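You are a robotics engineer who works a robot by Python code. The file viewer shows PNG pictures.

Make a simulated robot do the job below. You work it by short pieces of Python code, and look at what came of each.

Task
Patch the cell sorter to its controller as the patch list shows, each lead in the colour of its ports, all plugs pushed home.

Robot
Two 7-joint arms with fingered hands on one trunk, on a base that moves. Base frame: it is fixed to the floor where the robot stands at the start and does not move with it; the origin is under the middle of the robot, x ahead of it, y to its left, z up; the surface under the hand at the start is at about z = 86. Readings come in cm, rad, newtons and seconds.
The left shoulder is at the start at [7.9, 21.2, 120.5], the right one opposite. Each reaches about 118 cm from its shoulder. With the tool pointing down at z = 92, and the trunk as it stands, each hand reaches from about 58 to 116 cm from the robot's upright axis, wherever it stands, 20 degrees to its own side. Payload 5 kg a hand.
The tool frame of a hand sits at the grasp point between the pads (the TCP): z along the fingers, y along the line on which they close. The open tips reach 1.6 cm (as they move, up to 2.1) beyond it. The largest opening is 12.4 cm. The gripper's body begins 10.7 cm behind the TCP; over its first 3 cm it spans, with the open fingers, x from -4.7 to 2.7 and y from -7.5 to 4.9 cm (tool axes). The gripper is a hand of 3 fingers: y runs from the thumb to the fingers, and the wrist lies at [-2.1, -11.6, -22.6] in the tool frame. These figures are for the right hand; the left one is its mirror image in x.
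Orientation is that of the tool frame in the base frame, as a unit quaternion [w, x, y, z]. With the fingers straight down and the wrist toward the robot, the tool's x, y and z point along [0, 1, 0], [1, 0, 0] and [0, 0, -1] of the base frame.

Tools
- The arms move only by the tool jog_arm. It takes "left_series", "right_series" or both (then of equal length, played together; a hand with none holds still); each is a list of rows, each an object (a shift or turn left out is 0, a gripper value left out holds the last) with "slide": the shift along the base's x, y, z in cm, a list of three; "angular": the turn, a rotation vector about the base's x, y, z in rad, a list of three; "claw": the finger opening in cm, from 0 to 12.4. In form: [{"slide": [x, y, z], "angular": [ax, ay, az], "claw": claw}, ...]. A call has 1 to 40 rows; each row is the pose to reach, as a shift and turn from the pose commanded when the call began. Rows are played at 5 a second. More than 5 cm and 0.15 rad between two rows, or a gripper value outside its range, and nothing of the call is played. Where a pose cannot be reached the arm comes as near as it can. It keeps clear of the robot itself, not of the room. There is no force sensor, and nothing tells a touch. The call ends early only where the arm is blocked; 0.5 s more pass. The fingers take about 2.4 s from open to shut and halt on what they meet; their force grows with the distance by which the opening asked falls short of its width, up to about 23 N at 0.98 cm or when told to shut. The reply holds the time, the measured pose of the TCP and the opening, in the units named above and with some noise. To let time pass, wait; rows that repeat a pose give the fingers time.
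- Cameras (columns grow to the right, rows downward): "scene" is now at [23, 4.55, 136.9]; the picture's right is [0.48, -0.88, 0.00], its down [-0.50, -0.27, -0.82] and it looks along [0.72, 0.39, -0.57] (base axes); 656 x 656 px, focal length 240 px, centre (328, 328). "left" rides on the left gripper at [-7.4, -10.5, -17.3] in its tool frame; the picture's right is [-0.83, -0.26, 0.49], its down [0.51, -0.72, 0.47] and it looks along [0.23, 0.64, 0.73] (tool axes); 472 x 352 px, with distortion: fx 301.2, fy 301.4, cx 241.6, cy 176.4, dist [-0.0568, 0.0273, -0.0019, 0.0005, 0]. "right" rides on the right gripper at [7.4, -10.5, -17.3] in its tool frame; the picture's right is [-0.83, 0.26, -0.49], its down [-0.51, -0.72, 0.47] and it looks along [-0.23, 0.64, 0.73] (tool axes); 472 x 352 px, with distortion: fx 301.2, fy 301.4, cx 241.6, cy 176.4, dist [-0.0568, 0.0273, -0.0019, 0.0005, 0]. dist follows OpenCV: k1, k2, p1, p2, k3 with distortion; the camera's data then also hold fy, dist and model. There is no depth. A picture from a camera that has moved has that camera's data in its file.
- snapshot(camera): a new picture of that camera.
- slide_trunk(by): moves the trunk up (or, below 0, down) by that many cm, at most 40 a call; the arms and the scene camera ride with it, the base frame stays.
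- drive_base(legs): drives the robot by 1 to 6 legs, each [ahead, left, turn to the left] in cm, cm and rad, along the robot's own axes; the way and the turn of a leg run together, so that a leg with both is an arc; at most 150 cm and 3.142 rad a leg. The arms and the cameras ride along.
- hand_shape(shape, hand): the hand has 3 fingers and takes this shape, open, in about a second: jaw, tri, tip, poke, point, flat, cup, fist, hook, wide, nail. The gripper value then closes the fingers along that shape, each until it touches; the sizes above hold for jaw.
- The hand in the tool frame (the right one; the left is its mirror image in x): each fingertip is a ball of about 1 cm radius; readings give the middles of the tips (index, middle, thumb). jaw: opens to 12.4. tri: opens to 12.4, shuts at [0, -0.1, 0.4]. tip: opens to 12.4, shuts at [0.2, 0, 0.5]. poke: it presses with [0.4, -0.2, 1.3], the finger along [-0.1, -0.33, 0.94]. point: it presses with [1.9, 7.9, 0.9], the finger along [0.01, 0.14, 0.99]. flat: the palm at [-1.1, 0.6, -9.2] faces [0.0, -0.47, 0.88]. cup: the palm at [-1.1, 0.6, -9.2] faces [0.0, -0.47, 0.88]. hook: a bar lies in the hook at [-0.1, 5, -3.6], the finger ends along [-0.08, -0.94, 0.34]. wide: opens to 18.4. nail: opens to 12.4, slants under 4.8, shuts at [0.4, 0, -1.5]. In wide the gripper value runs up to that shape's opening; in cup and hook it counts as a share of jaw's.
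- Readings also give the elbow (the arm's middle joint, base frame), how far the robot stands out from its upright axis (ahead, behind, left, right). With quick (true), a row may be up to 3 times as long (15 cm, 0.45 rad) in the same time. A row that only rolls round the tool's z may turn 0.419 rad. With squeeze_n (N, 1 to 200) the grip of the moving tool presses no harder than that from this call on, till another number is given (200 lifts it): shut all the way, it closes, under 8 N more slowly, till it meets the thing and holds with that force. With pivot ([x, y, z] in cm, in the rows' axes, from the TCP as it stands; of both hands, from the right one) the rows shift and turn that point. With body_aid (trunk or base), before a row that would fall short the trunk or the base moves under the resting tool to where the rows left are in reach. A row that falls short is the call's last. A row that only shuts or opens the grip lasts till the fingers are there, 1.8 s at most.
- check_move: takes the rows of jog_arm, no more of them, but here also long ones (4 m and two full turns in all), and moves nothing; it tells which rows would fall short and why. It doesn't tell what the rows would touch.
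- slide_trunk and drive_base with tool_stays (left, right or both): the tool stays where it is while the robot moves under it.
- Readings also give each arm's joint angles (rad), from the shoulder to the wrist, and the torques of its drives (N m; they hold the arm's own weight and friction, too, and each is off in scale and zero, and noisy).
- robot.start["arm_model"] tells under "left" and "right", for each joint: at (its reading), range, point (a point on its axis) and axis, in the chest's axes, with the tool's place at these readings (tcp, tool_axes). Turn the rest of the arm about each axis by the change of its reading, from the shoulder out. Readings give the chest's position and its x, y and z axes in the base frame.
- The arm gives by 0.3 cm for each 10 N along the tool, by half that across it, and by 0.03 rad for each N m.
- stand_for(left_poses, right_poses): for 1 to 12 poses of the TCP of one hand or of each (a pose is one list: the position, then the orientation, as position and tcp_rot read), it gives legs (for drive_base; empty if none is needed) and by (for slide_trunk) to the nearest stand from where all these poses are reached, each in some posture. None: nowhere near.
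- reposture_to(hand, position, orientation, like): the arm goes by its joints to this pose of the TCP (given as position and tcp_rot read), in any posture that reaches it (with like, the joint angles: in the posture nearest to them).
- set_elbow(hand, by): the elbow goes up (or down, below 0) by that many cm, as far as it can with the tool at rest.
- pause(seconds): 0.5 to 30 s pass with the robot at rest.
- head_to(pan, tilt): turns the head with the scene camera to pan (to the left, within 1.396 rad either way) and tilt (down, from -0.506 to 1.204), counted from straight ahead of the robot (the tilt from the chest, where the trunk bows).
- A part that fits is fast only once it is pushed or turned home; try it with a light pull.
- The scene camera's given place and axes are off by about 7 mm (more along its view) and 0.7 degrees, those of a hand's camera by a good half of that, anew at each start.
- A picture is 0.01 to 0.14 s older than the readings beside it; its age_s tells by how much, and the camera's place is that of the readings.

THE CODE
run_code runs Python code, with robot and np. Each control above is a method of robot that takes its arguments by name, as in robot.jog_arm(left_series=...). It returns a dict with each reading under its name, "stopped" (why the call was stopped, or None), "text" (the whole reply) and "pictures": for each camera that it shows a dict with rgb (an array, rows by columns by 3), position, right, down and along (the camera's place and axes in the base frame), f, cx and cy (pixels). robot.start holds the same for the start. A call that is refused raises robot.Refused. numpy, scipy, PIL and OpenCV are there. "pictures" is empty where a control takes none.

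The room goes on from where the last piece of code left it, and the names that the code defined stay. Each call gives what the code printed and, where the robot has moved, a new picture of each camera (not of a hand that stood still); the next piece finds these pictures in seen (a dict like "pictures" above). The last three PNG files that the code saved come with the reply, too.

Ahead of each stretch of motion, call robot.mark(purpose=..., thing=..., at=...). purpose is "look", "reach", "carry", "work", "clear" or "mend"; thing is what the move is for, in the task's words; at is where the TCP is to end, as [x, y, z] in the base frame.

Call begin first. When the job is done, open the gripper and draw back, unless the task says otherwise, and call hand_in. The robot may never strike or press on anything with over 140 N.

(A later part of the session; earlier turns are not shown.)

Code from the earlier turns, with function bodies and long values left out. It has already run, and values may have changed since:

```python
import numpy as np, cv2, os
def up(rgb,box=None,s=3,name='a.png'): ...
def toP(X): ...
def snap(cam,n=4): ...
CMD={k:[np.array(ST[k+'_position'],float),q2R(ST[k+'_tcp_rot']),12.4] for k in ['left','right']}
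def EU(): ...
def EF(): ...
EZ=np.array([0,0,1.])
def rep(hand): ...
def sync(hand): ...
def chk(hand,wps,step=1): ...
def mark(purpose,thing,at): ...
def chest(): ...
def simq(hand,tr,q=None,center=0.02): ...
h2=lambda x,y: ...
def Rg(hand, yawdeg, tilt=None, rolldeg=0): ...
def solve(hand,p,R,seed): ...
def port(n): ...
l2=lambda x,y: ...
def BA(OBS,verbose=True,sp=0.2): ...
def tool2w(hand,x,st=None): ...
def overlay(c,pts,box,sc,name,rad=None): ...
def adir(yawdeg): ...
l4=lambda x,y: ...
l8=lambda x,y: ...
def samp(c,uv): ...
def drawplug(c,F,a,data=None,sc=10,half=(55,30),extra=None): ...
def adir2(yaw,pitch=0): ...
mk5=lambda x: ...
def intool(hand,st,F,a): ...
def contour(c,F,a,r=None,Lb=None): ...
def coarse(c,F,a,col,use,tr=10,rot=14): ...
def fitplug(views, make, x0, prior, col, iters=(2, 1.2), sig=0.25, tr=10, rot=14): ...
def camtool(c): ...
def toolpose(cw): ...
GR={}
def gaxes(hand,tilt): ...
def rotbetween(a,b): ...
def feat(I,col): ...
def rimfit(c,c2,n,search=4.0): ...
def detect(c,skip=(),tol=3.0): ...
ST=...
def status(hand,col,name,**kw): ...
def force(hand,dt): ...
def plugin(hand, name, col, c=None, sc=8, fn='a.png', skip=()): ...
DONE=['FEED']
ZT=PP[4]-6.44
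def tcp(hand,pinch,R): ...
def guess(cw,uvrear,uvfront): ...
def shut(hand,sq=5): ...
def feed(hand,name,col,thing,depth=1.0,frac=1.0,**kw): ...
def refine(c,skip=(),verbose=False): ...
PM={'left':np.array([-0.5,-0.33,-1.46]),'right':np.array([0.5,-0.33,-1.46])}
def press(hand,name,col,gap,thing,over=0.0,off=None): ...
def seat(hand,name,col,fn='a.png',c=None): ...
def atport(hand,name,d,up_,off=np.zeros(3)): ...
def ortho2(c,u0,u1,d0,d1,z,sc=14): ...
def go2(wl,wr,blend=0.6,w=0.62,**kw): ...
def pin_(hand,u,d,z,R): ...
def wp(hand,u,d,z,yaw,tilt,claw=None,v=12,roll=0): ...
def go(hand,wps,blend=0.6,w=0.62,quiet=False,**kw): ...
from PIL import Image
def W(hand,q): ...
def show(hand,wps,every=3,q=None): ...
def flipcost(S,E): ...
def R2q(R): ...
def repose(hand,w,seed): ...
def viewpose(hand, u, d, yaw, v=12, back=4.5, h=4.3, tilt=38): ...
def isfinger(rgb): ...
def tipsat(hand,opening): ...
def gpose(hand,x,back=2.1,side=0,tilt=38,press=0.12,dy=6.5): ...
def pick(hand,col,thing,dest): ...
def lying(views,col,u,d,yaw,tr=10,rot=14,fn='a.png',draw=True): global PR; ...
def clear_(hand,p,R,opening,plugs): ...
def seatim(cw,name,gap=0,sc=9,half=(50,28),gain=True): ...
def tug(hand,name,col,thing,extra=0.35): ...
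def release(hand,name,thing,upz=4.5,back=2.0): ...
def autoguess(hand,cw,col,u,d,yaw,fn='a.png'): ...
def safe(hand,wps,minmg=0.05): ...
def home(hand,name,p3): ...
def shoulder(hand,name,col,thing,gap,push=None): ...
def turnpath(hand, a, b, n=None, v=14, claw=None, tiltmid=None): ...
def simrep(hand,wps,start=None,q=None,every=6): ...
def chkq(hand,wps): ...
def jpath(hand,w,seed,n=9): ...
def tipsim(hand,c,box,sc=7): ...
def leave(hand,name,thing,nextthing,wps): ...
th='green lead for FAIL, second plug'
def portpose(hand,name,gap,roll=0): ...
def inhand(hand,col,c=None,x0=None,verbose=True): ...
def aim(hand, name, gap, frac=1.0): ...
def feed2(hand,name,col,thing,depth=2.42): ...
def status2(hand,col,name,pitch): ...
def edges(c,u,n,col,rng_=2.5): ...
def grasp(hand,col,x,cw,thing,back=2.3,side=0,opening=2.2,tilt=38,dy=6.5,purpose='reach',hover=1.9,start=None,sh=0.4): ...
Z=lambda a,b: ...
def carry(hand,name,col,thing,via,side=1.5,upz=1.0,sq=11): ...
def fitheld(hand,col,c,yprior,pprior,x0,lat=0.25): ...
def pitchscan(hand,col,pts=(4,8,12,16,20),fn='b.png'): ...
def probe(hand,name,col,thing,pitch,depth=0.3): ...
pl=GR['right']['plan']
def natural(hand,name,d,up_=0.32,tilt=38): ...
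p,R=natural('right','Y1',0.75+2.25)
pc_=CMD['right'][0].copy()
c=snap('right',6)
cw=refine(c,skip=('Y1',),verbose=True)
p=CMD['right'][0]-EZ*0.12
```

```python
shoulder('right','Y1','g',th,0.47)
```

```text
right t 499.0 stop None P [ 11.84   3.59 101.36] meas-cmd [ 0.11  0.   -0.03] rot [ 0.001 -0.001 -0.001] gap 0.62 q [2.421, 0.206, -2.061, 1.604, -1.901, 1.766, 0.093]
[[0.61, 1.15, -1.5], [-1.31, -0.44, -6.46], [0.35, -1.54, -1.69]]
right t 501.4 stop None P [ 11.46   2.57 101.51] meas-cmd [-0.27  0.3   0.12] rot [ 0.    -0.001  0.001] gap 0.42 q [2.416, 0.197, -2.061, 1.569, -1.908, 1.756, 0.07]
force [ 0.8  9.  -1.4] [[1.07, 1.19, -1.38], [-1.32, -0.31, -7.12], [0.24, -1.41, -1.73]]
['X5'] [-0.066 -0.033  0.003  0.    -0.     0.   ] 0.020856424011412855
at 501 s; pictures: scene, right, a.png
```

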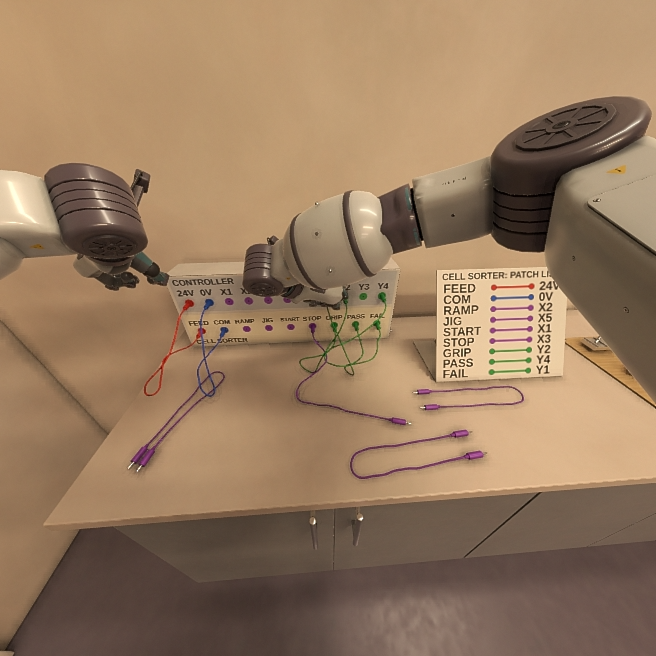

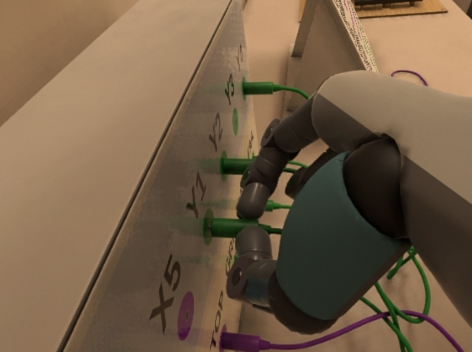

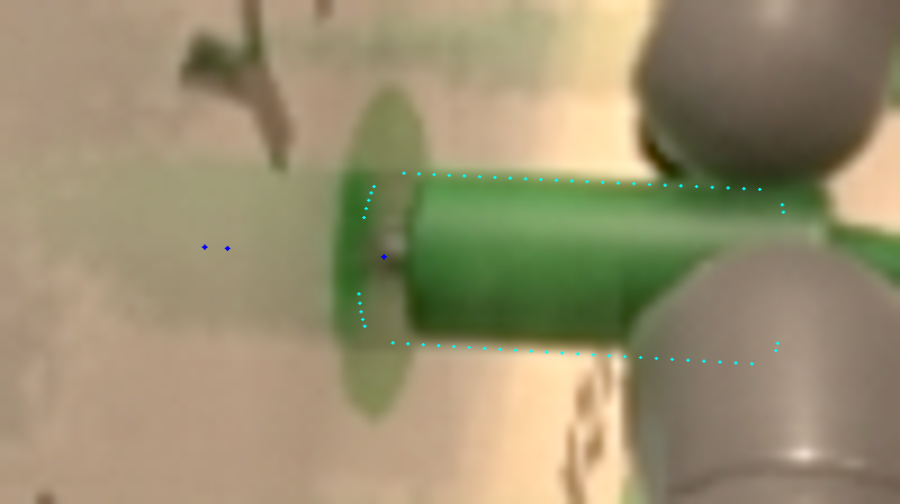

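```python
gap=0.35;off=EU()*(-0.12)
pa=atport('right','Y1',gap+3.0,0.33,off);pb=atport('right','Y1',gap+3.75,0.2,off)
mark('work',th+', press the plug home in Y1',pb+EF()*1.4)
go('right',[(pa,None,0,3.5),(pb,None,0,2)],blend=0.2,squeeze_n=2.5)
go('right',[(None,None,0,1,0.9)],blend=0.1,squeeze_n=200);print(ST['right_fingertips'])
cw=refine(snap('right',4),skip=('Y1',));Image.fromarray(seatim(cw,'Y1',gap=gap,half=(62,30))).save('a.png')
```

```text
right t 502.8 stop None P [ 11.68   3.71 101.52] meas-cmd [0.01 0.07 0.11] rot [ 0.001  0.001 -0.001] gap 0.4 q [2.419, 0.206, -2.058, 1.604, -1.902, 1.77, 0.093]
right t 503.9 stop None P [ 11.68   3.71 101.5 ] meas-cmd [0.01 0.07 0.09] rot [ 0.001  0.001 -0.001] gap 0.43 q [2.419, 0.206, -2.058, 1.602, -1.902, 1.77, 0.091]
[[0.56, 1.05, -1.45], [-1.33, -0.21, -7.05], [0.26, -1.35, -1.58]]
at 504 s; pictures: scene, right, a.png
```

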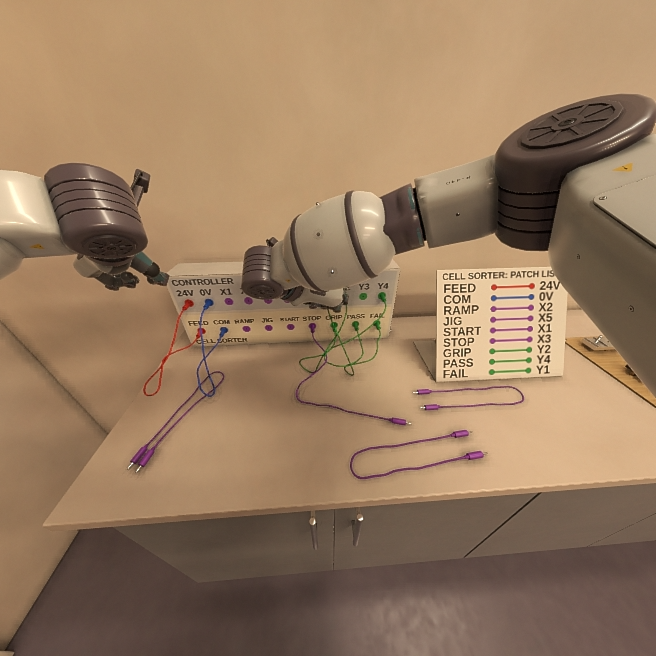

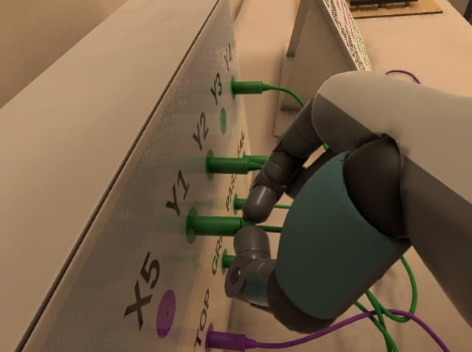

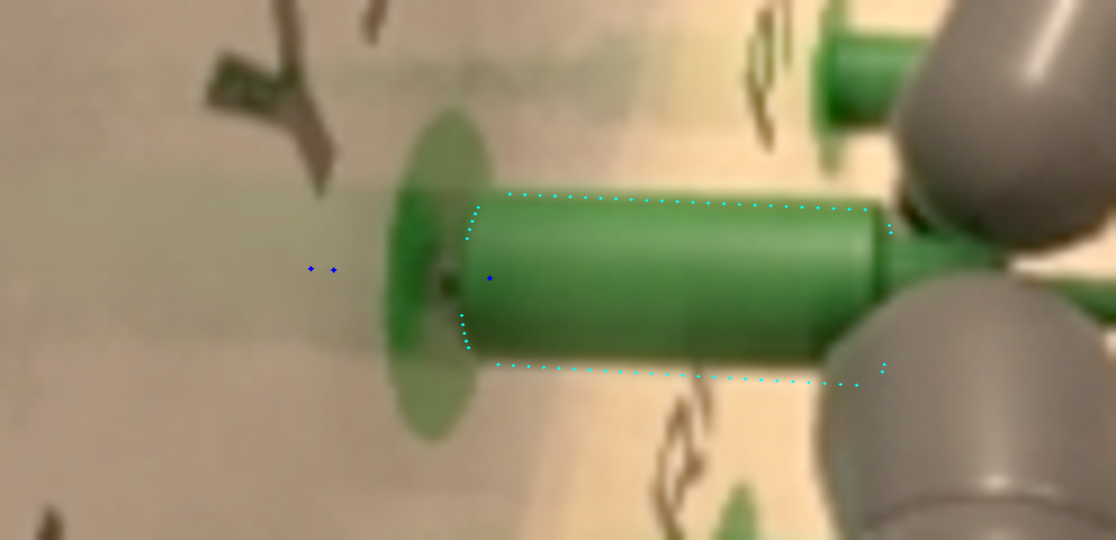

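```python
go('right',[(pb+EF()*1.4,None,0,1.5)],blend=0.1,squeeze_n=200)
print('force',force('right',np.array(ST['right_joint torques'])-GR['right']['tq']),ST['right_fingertips'])
cw=refine(snap('right',4),skip=('Y1',),verbose=True);Image.fromarray(seatim(cw,'Y1')).save('a.png')
```

```text
right t 505.4 stop None P [ 11.43   2.88 101.44] meas-cmd [-0.23  0.64  0.03] rot [ 0.001 -0.002 -0.   ] gap 0.37 q [2.414, 0.197, -2.059, 1.574, -1.908, 1.759, 0.073]
force [ 0.2 13.2  2.9] [[0.62, 1.25, -1.49], [-1.33, -0.21, -7.05], [0.15, -1.27, -1.65]]
['X5'] [-0.01  -0.024  0.009  0.    -0.     0.   ] 0.008246618596785993
at 505 s; pictures: scene, right, a.png
```

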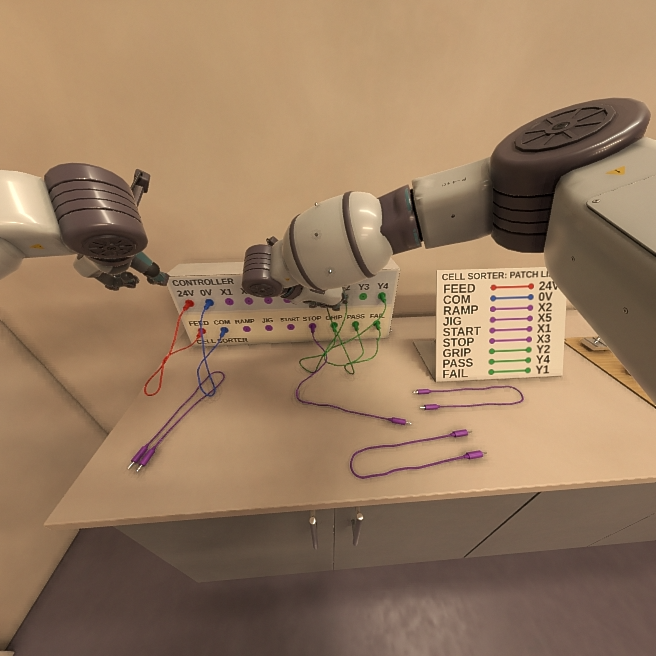

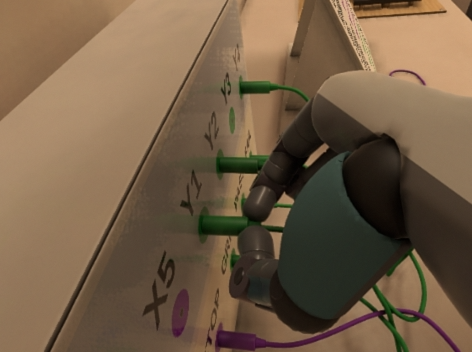

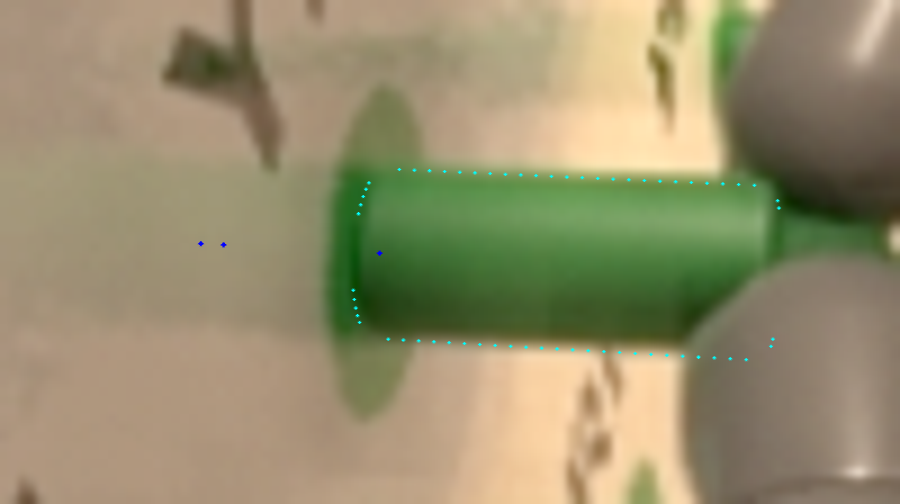

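```python
Image.fromarray(tug('right','Y1','g',th,0.5)).save('a.png')
cs=refine(snap('scene',5));Image.fromarray(ortho2(cs,-5,70,5,48,ZT+0.6,17)).save('o.png')
V=viewpose('right',35.7,28.7,90,v=9)
Wr=[wp('right',14,15,111,15,38,2.4,16),wp('right',30,26,104,50,38,2.4,16),wp('right',39,29,96,78,38,2.4,14),V]
o=show('right',[(CMD['right'][0]+EZ*4.5-EF()*2,None,2.4,9)]+Wr,4)
```

```text
right t 506.6 stop None P [ 11.53   3.19 101.46] meas-cmd [-0.14 -0.19  0.05] rot [-0.001  0.001  0.003] gap 0.24 q [2.416, 0.202, -2.058, 1.592, -1.906, 1.766, 0.084]
pull force [-0.1 -3.7  2.8]
['X5'] [ 0.001  0.063 -0.027 -0.    -0.    -0.   ] 0.020187580803735727
0 [ 12.   4. 102.] [ 2.43  0.2  -2.06  1.6  -1.89  1.76  0.09] e 0.0 mg 0.24 elb [ 36.  34. 134.] wr [ -2.  18. 118.]
4 [ 12.   8. 107.] [ 2.53  0.28 -2.04  1.78 -1.88  1.77  0.06] e 0.0 mg 0.24 elb [ 39.  37. 139.] wr [  0.  23. 123.]
8 [ 18.  17. 108.] [ 2.51  0.66 -1.93  2.24 -2.17  1.68 -0.2 ] e 0.0 mg 0.27 elb [ 56.  43. 136.] wr [ 13.  36. 124.]
12 [ 27.  24. 103.] [ 2.2   1.18 -1.71  2.49 -2.46  1.39 -0.74] e 0.0 mg 0.03 elb [ 72.  59. 122.] wr [ 31.  43. 120.]
16 [36. 28. 97.] [ 1.85  1.55 -1.52  2.39 -2.33  0.72 -1.41] e 0.0 mg 0.12 elb [ 77.  76. 119.] wr [ 46.  44. 113.]
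20 [39. 29. 90.] [ 1.62  1.58 -1.45  2.24 -2.02  0.42 -1.94] e 0.0 mg 0.28 elb [ 77.  77. 119.] wr [ 53.  42. 107.]
22 [40. 29. 89.] [ 1.55  1.58 -1.4   2.21 -1.98  0.39 -2.  ] e 0.0 mg 0.3 elb [ 77.  77. 119.] wr [ 54.  42. 106.]
at 507 s; pictures: scene, right, a.png, o.png
```

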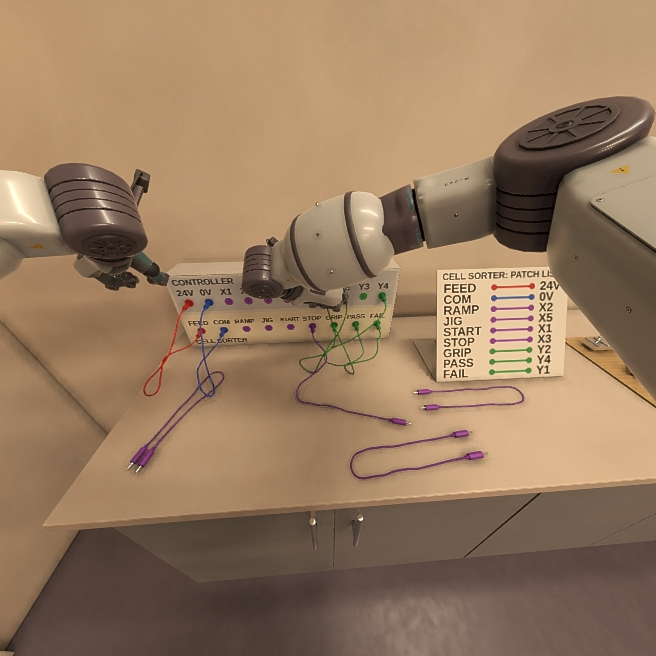

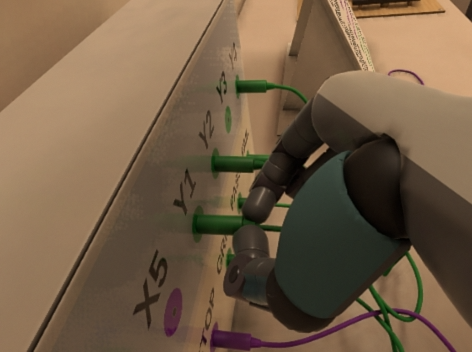

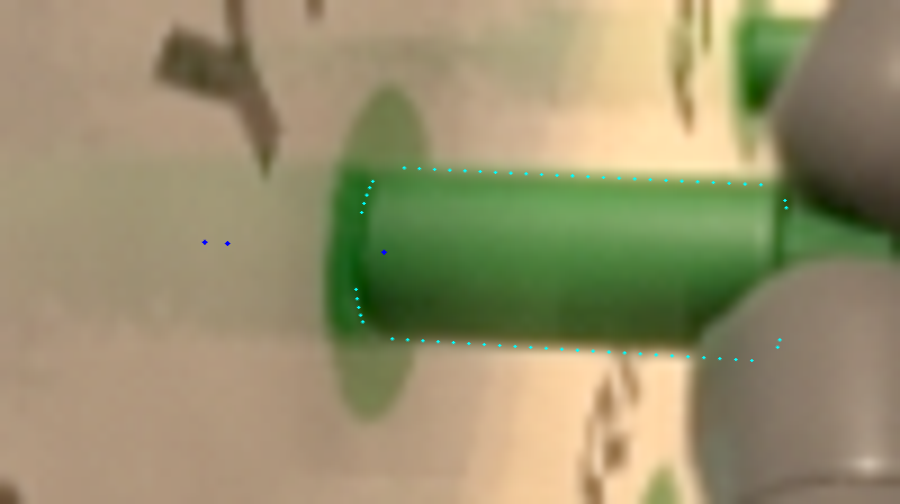

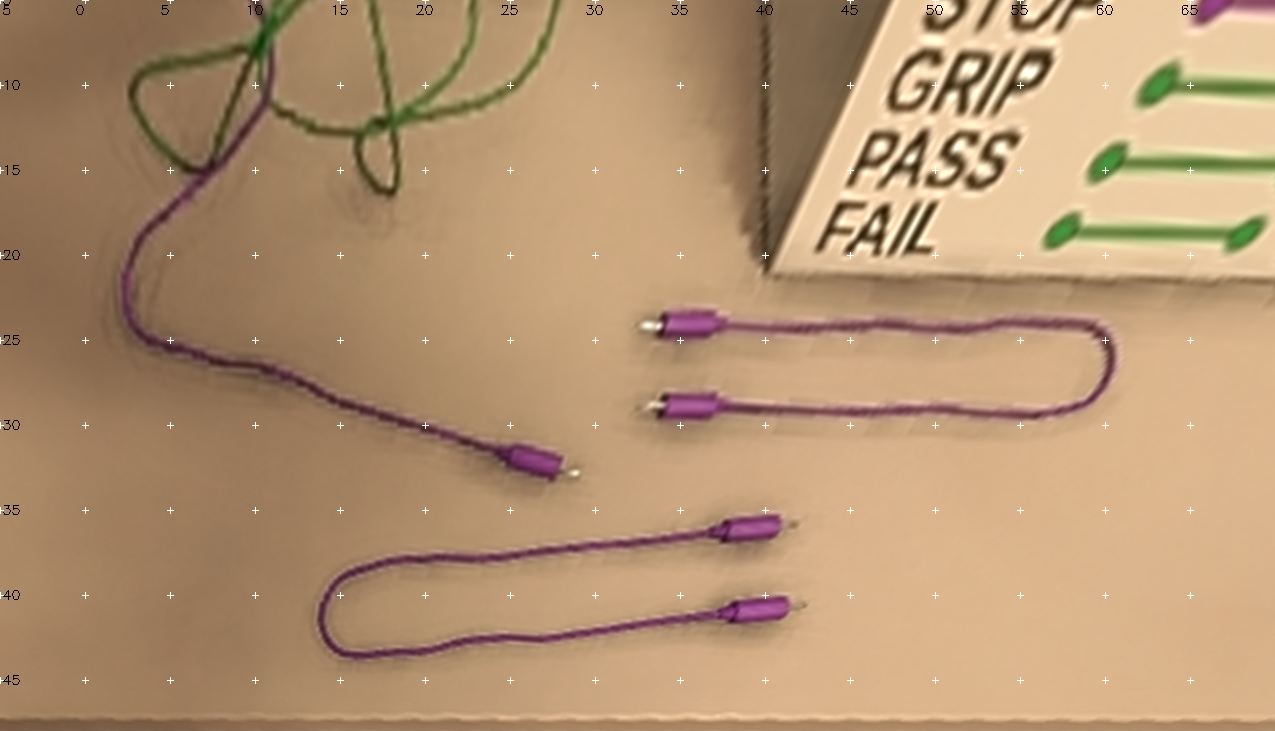

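```python
DONE.append('Y1');th='purple lead for JIG, first plug'
V=viewpose('right',35.7,28.9,90,v=9,back=4.3)
Wr=[wp('right',15,14,111,15,38,2.4,16),wp('right',29,23,102,50,38,2.4,16),wp('right',37,28.5,95,76,38,2.4,14),V]
if leave('right','Y1','green lead',th,Wr):
    cw=refine(snap('right'),verbose=True);x=autoguess('right',cw,'p',35.7,28.8,90,fn='b.png')
```

```text
26 rows; every row is in reach
right fingertips at the last pose, as now bent (base frame): [[76.5, 8.6, 90.5], [76.0, 3.4, 93.8], [74.1, 7.8, 90.5]]
sim: err 0.0 margin 0.08 |q2| range 0.2 1.58 elbow z min 118 q end [ 1.55  1.58 -1.41  2.22 -1.99  0.39 -1.99]
right t 513.8 stop None P [39.32 28.79 89.09] meas-cmd [0.   0.01 0.04] rot [ 0.003 -0.003 -0.002] gap 2.25 q [2.318, 1.576, -2.176, 2.218, -2.004, 0.391, -1.984]
front face u,d,yaw [33.94 28.78 90.45] sd [0.01 0.01 0.24] rms 0.19 n [60] edge excess px [0.12 0.11]
at 514 s; pictures: scene, right, b.png
```

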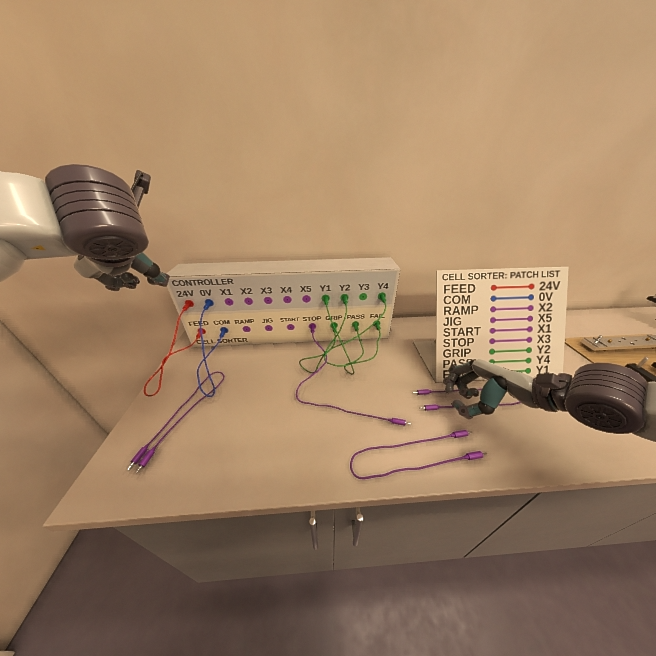

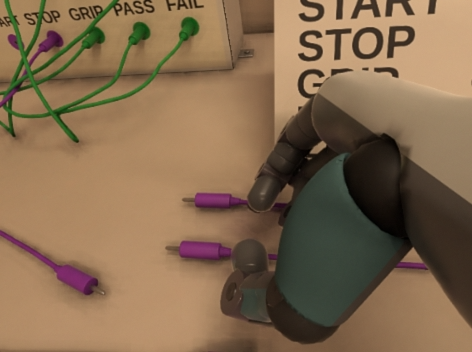

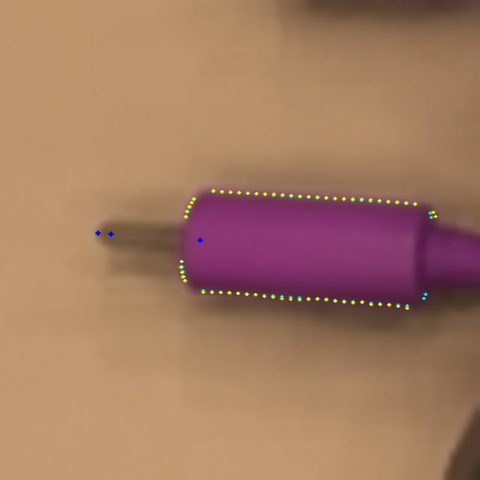

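```python
if grasp('right','p',x,cw,th,back=2.35) and pick('right','p',th,'X5'):
    g=carry('right','X5','p',th,[wp('right',29,28,96,72,38,0,13),wp('right',13,25,104,42,38,0,14),wp('right',4,15,105.5,14,38,0,12)],side=-1.5,upz=0.7,sq=11)
    if g: import shutil;shutil.copy('a.png','l.png');pitchscan('right','p',(-4,0,4,8,12))
```

```text
right t 515.7 stop None P [35.62 28.77 85.73] meas-cmd [0.01 0.07 0.2 ] rot [ 0.003  0.    -0.001] gap 2.31 q [2.21, 1.485, -2.169, 2.229, -2.361, 0.349, -1.627]
off [-0.05 -0.01  0.06] dz 0.2 [[0.5, 2.14, -1.46], [-1.3, -0.45, -5.69], [0.36, -2.1, -1.65]]
shut: t 517.1 gap 0.65 [[0.63, 1.06, -1.41], [-1.24, -0.48, -6.08], [0.32, -1.66, -1.76]]
right t 518.4 stop None P [35.63 28.64 87.67] meas-cmd [ 0.02 -0.06 -0.06] rot [-0.002 -0.001 -0.003] gap 0.59 q [2.241, 1.504, -2.149, 2.248, -2.26, 0.386, -1.71]
in hand: ahead,y,up,yaw,pitch [ 2.19  0.13 -0.31 -6.98 -6.73] sd [0.02 0.03 0.03 0.42 0.96] rms 0.34 n 27 tips [[0.63, 1.06, -1.41], [0.31, -1.7, -1.69]]
27 rows; every row is in reach
right fingertips at the last pose, as now bent (base frame): [[88.8, 46.7, 102.9], [83.9, 47.4, 105.8], [87.9, 49.4, 102.9]]
sim: err 0.0 margin 0.01 |q2| range 0.09 1.51 elbow z min 112 q end [ 2.43  0.09 -2.07  1.53 -1.83  1.76  0.12]
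right t 524.1 stop None P [  6.11   4.26 101.46] meas-cmd [ 0.15  0.02 -0.01] rot [-0.002  0.001  0.007] gap 0.39 q [2.403, 0.106, -2.032, 1.534, -1.871, 1.798, 0.106]
in hand: ahead,y,up,yaw,pitch [ 2.24  0.11 -0.32 -6.86  8.97] sd [0.01 0.02 0.03 0.4  0.94] rms 0.27 n 15 tips [[0.62, 1.06, -1.42], [0.38, -1.65, -1.54]]
['X4', 'X5'] [-0.065 -0.063 -0.036  0.    -0.     0.   ] 0.05507643343980817
tip-port u,d,z [-0.04  1.14  0.52] axis yaw,pitch [0.1 8.9] tool(cam)-cmd [-0.04  0.01 -0.  ]
[ 2.28  0.12 -0.32  0.97 -3.99] 0.531 16 tip in zoom [ 95. 315.]
[ 2.24  0.11 -0.32 -0.99  0.01] 0.479 16 tip in zoom [ 79. 310.]
[ 2.23  0.11 -0.32 -3.61  4.01] 0.383 17 tip in zoom [ 62. 309.]
[ 2.24  0.11 -0.32 -6.27  8.  ] 0.28 16 tip in zoom [ 46. 308.]
[ 2.26  0.1  -0.32 -8.8  12.  ] 0.254 14 tip in zoom [ 31. 307.]
at 524 s; pictures: scene, right, a.png, l.png, b.png
```

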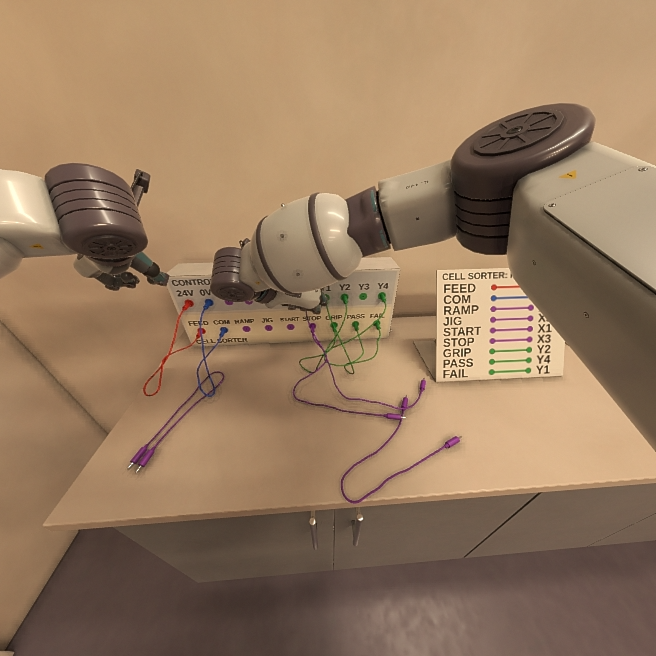

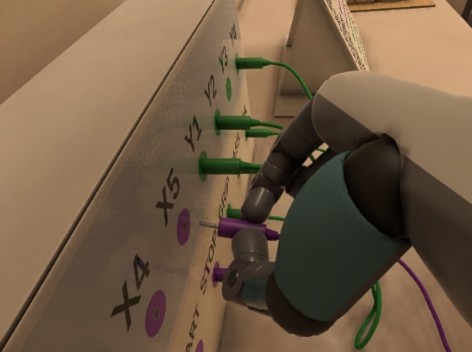

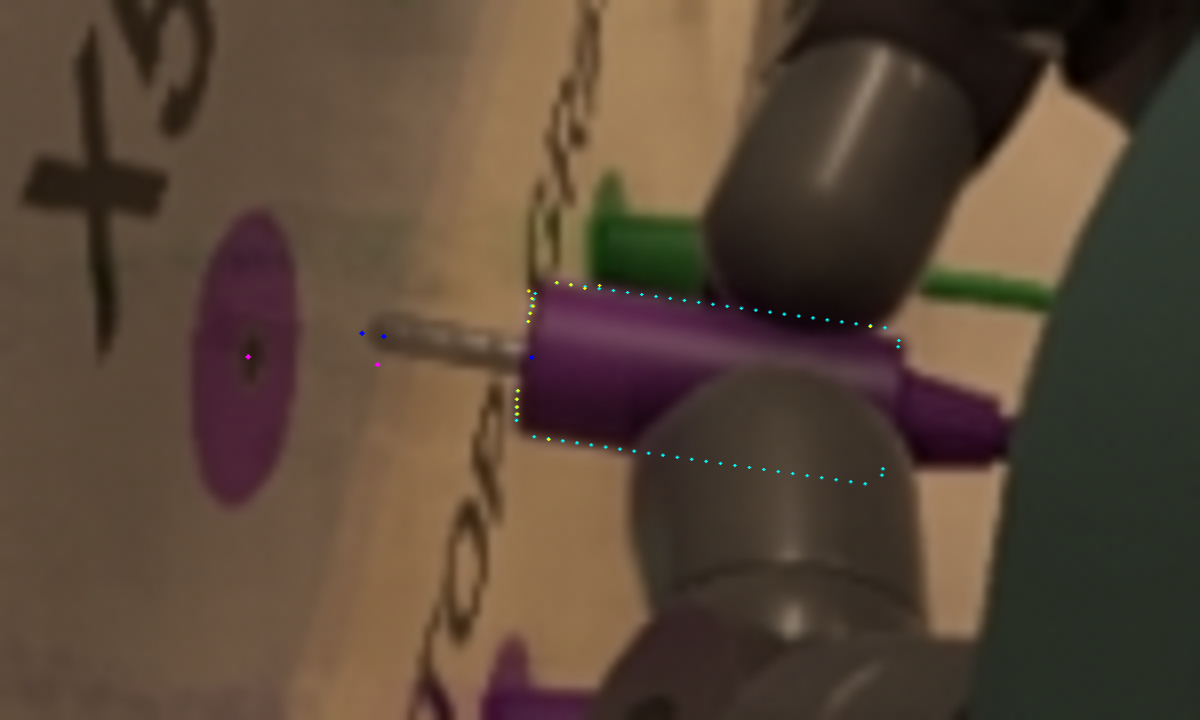

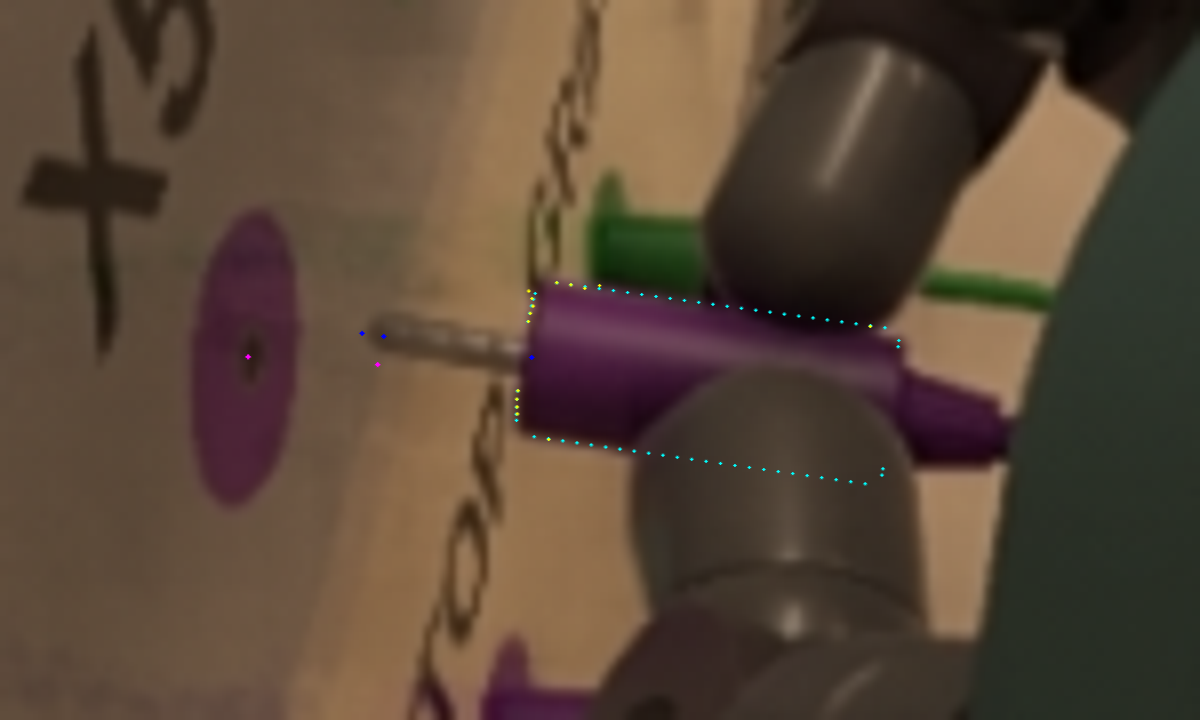

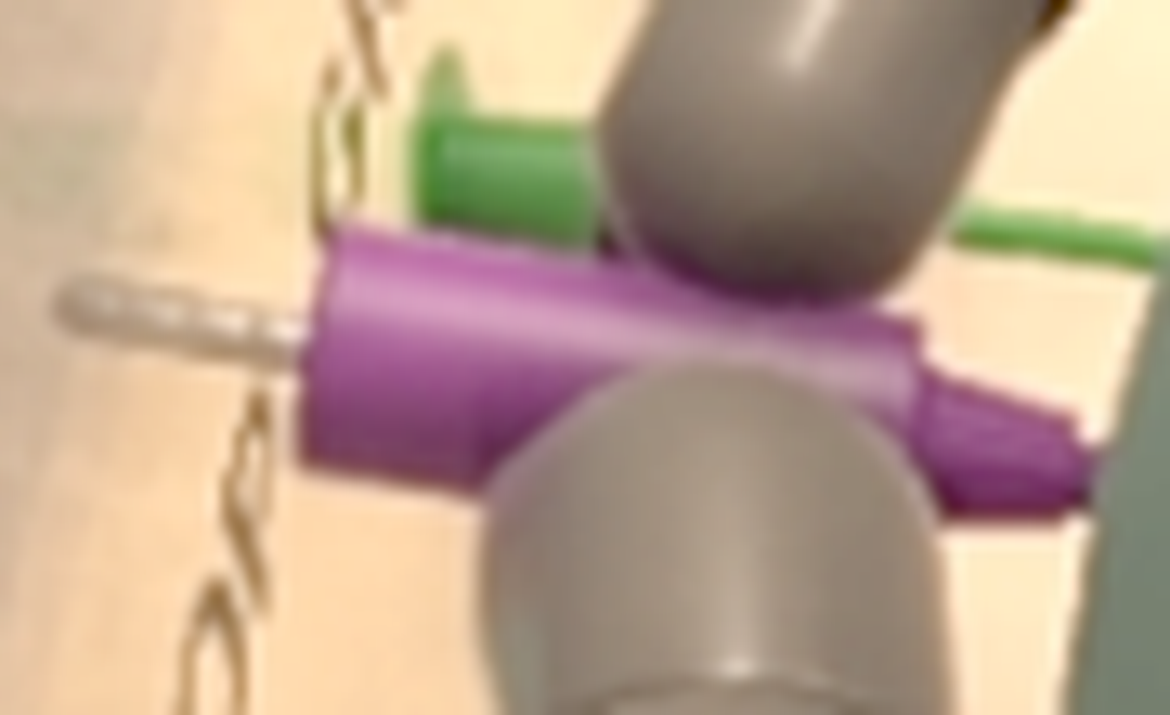

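```python
g=status2('right','p','X5',7.5)
feed2('right','X5','p',th) if False else None
g=probe('right','X5','p',th,7.5,depth=0.35)
```

```text
['X4', 'X5'] [-0.064 -0.063 -0.038  0.    -0.     0.   ] 0.0571204824511824
[ 2.23  0.1  -0.32 -5.32  7.51] rms 0.4 tip-port [0.05 1.13 0.42] axis yaw,pitch [-1.4  7.4]
['X4', 'X5'] [-0.065 -0.062 -0.035  0.    -0.     0.   ] 0.053129235452502144
[ 2.23  0.11 -0.32 -6.01  7.51] rms 0.28 tip-port [0.02 1.13 0.42] axis yaw,pitch [-0.7  7.4]
right t 525.5 stop None P [  5.79   2.95 101.26] meas-cmd [-0.19  0.1   0.03] rot [ 0.004 -0.001  0.003] gap 0.4 q [2.391, 0.099, -2.023, 1.471, -1.848, 1.784, 0.017]
force [-0.3  1.4  0.9]
['X4', 'X5'] [ 0.027 -0.079  0.002  0.001  0.    -0.   ] 0.04860617123816269
[ 2.21  0.03 -0.32 -2.87  7.5 ] rms 0.13 tip-port [-0.   -0.2   0.05] axis yaw,pitch [-3.3  4.1]
at 526 s; pictures: scene, right, a.png
```

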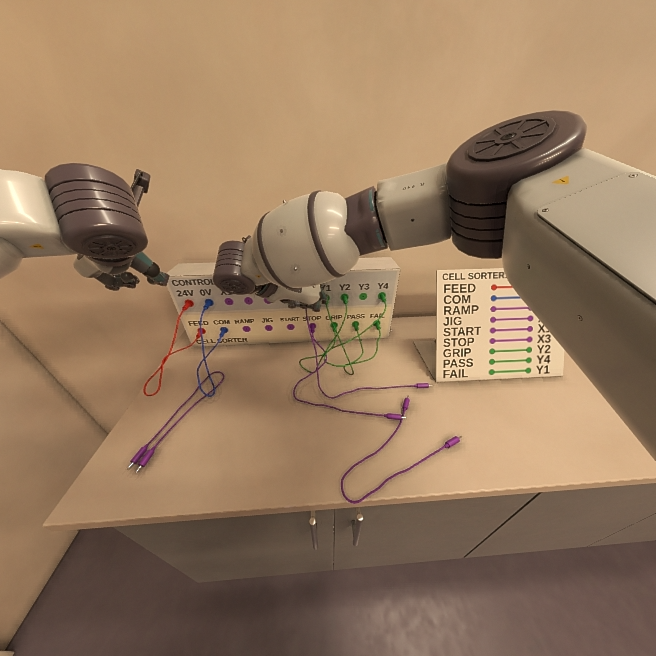

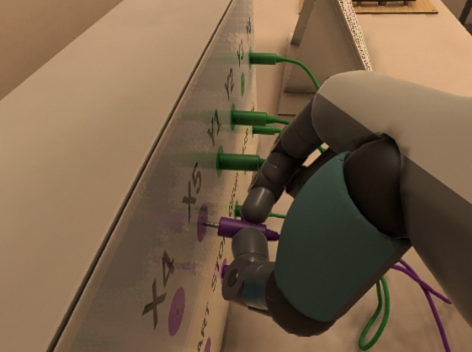

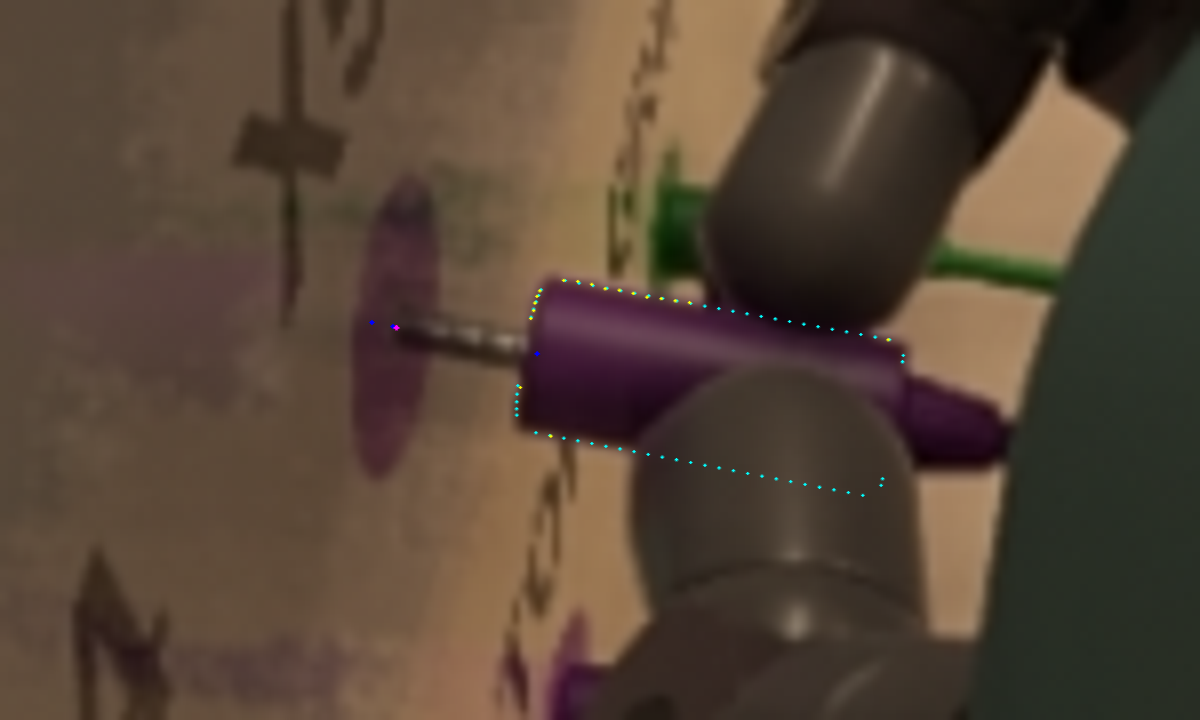

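```python
import inspect
pl=GR['right']['plan'];th='purple lead for JIG, first plug'
mark('work',th+', push the plug home in X5',pl[2])
go('right',[(pl[0],None,0,1.5)],blend=0.2)
f=force('right',np.array(ST['right_joint torques'])-GR['right']['tq']);print('force',f)
g=status2('right','p','X5',7.0)
```

```text
right t 526.4 stop None P [  5.91   2.68 101.41] meas-cmd [-0.07  0.08  0.02] rot [ 0.002 -0.002  0.002] gap 0.31 q [2.393, 0.099, -2.023, 1.466, -1.848, 1.782, 0.012]
force [0.8 3.8 0. ]
['X4', 'X5'] [ 0.077  0.08  -0.061 -0.001  0.001  0.   ] 0.12342620481217637
[ 2.17 -0.05 -0.32 -4.33  7.  ] rms 0.1 tip-port [-0.13 -0.3   0.25] axis yaw,pitch [-1.7  3.6]
at 526 s; pictures: scene, a.png
```

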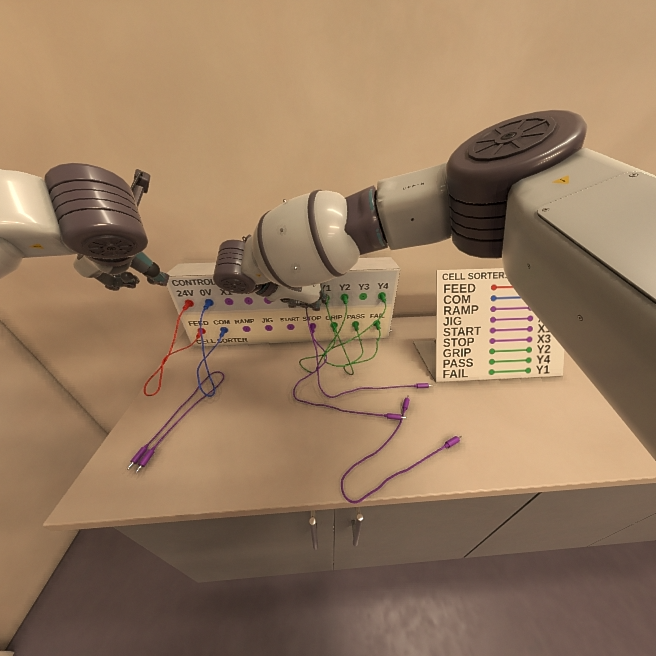

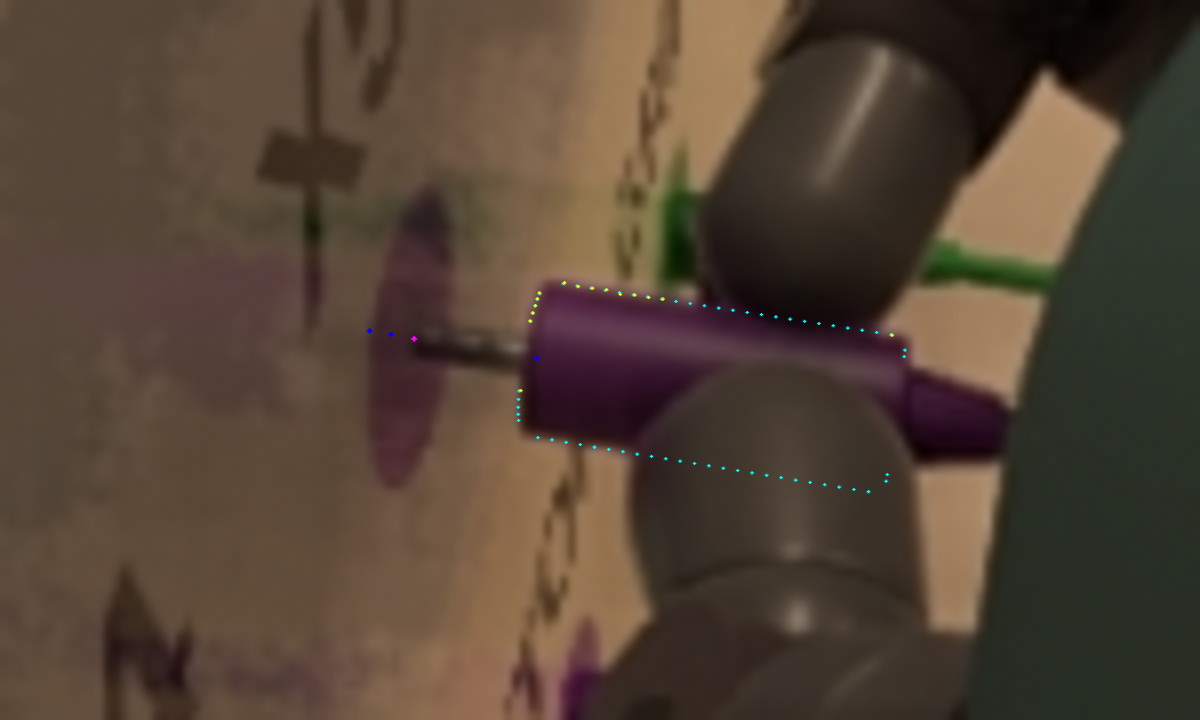

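```python
GR['right']['cmd']=[CMD['right'][0].copy(),CMD['right'][1].copy()]
go('right',[(pl[1],None,0,1.7),(pl[2],None,0,1.7)],blend=0.2,squeeze_n=200)
print('force',force('right',np.array(ST['right_joint torques'])-GR['right']['tq']),ST['right_fingertips'])
cw=refine(snap('right',4),skip=('X5',),verbose=True);Image.fromarray(seatim(cw,'X5')).save('a.png')
```

```text
right t 528.4 stop None P [  5.9    1.2  101.64] meas-cmd [-0.08  0.42  0.15] rot [-0.    -0.006  0.003] gap 0.24 q [2.388, 0.087, -2.025, 1.417, -1.857, 1.772, -0.023]
force [ 1.2 12.7 -1.8] [[0.53, 0.9, -1.33], [-1.34, -0.23, -7.17], [0.17, -1.53, -1.68]]
at 528 s; pictures: scene, right, a.png
```

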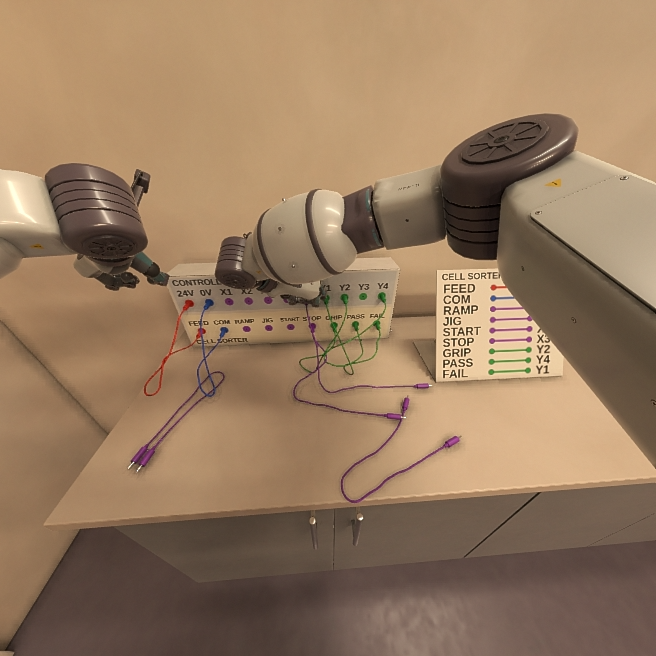

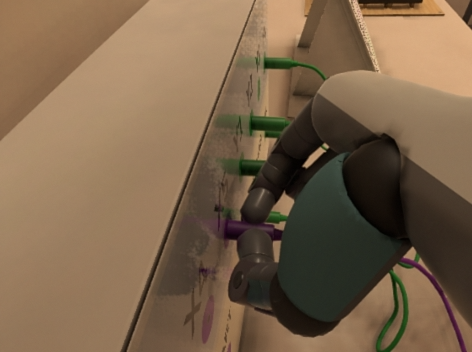

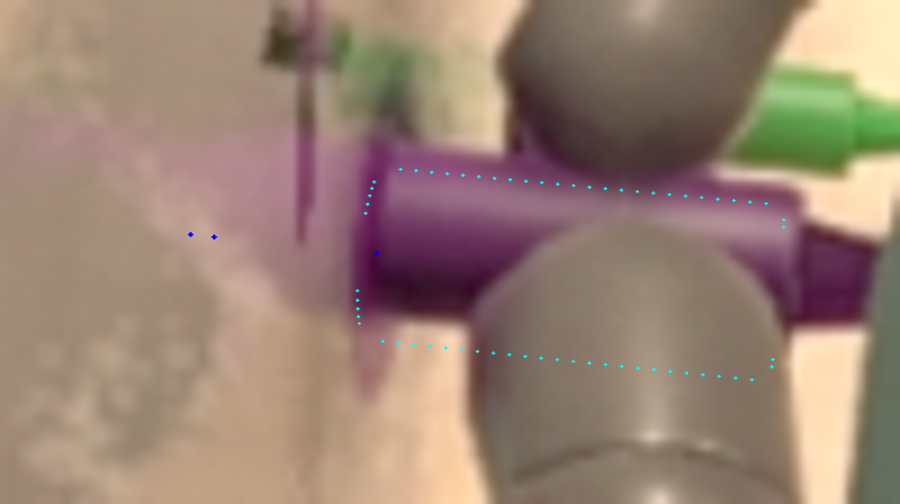

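```python
c=snap('right',8)
im=np.clip((c['rgb']/130.)**0.6*235,0,255).astype(np.uint8);up(im,(200,190,300,260),11,'a.png')
cl=snap('left',6);Image.fromarray(cl['rgb']).resize((944,704),Image.LANCZOS).save('b.png')
```

```text
at 528 s; pictures: a.png, b.png
```

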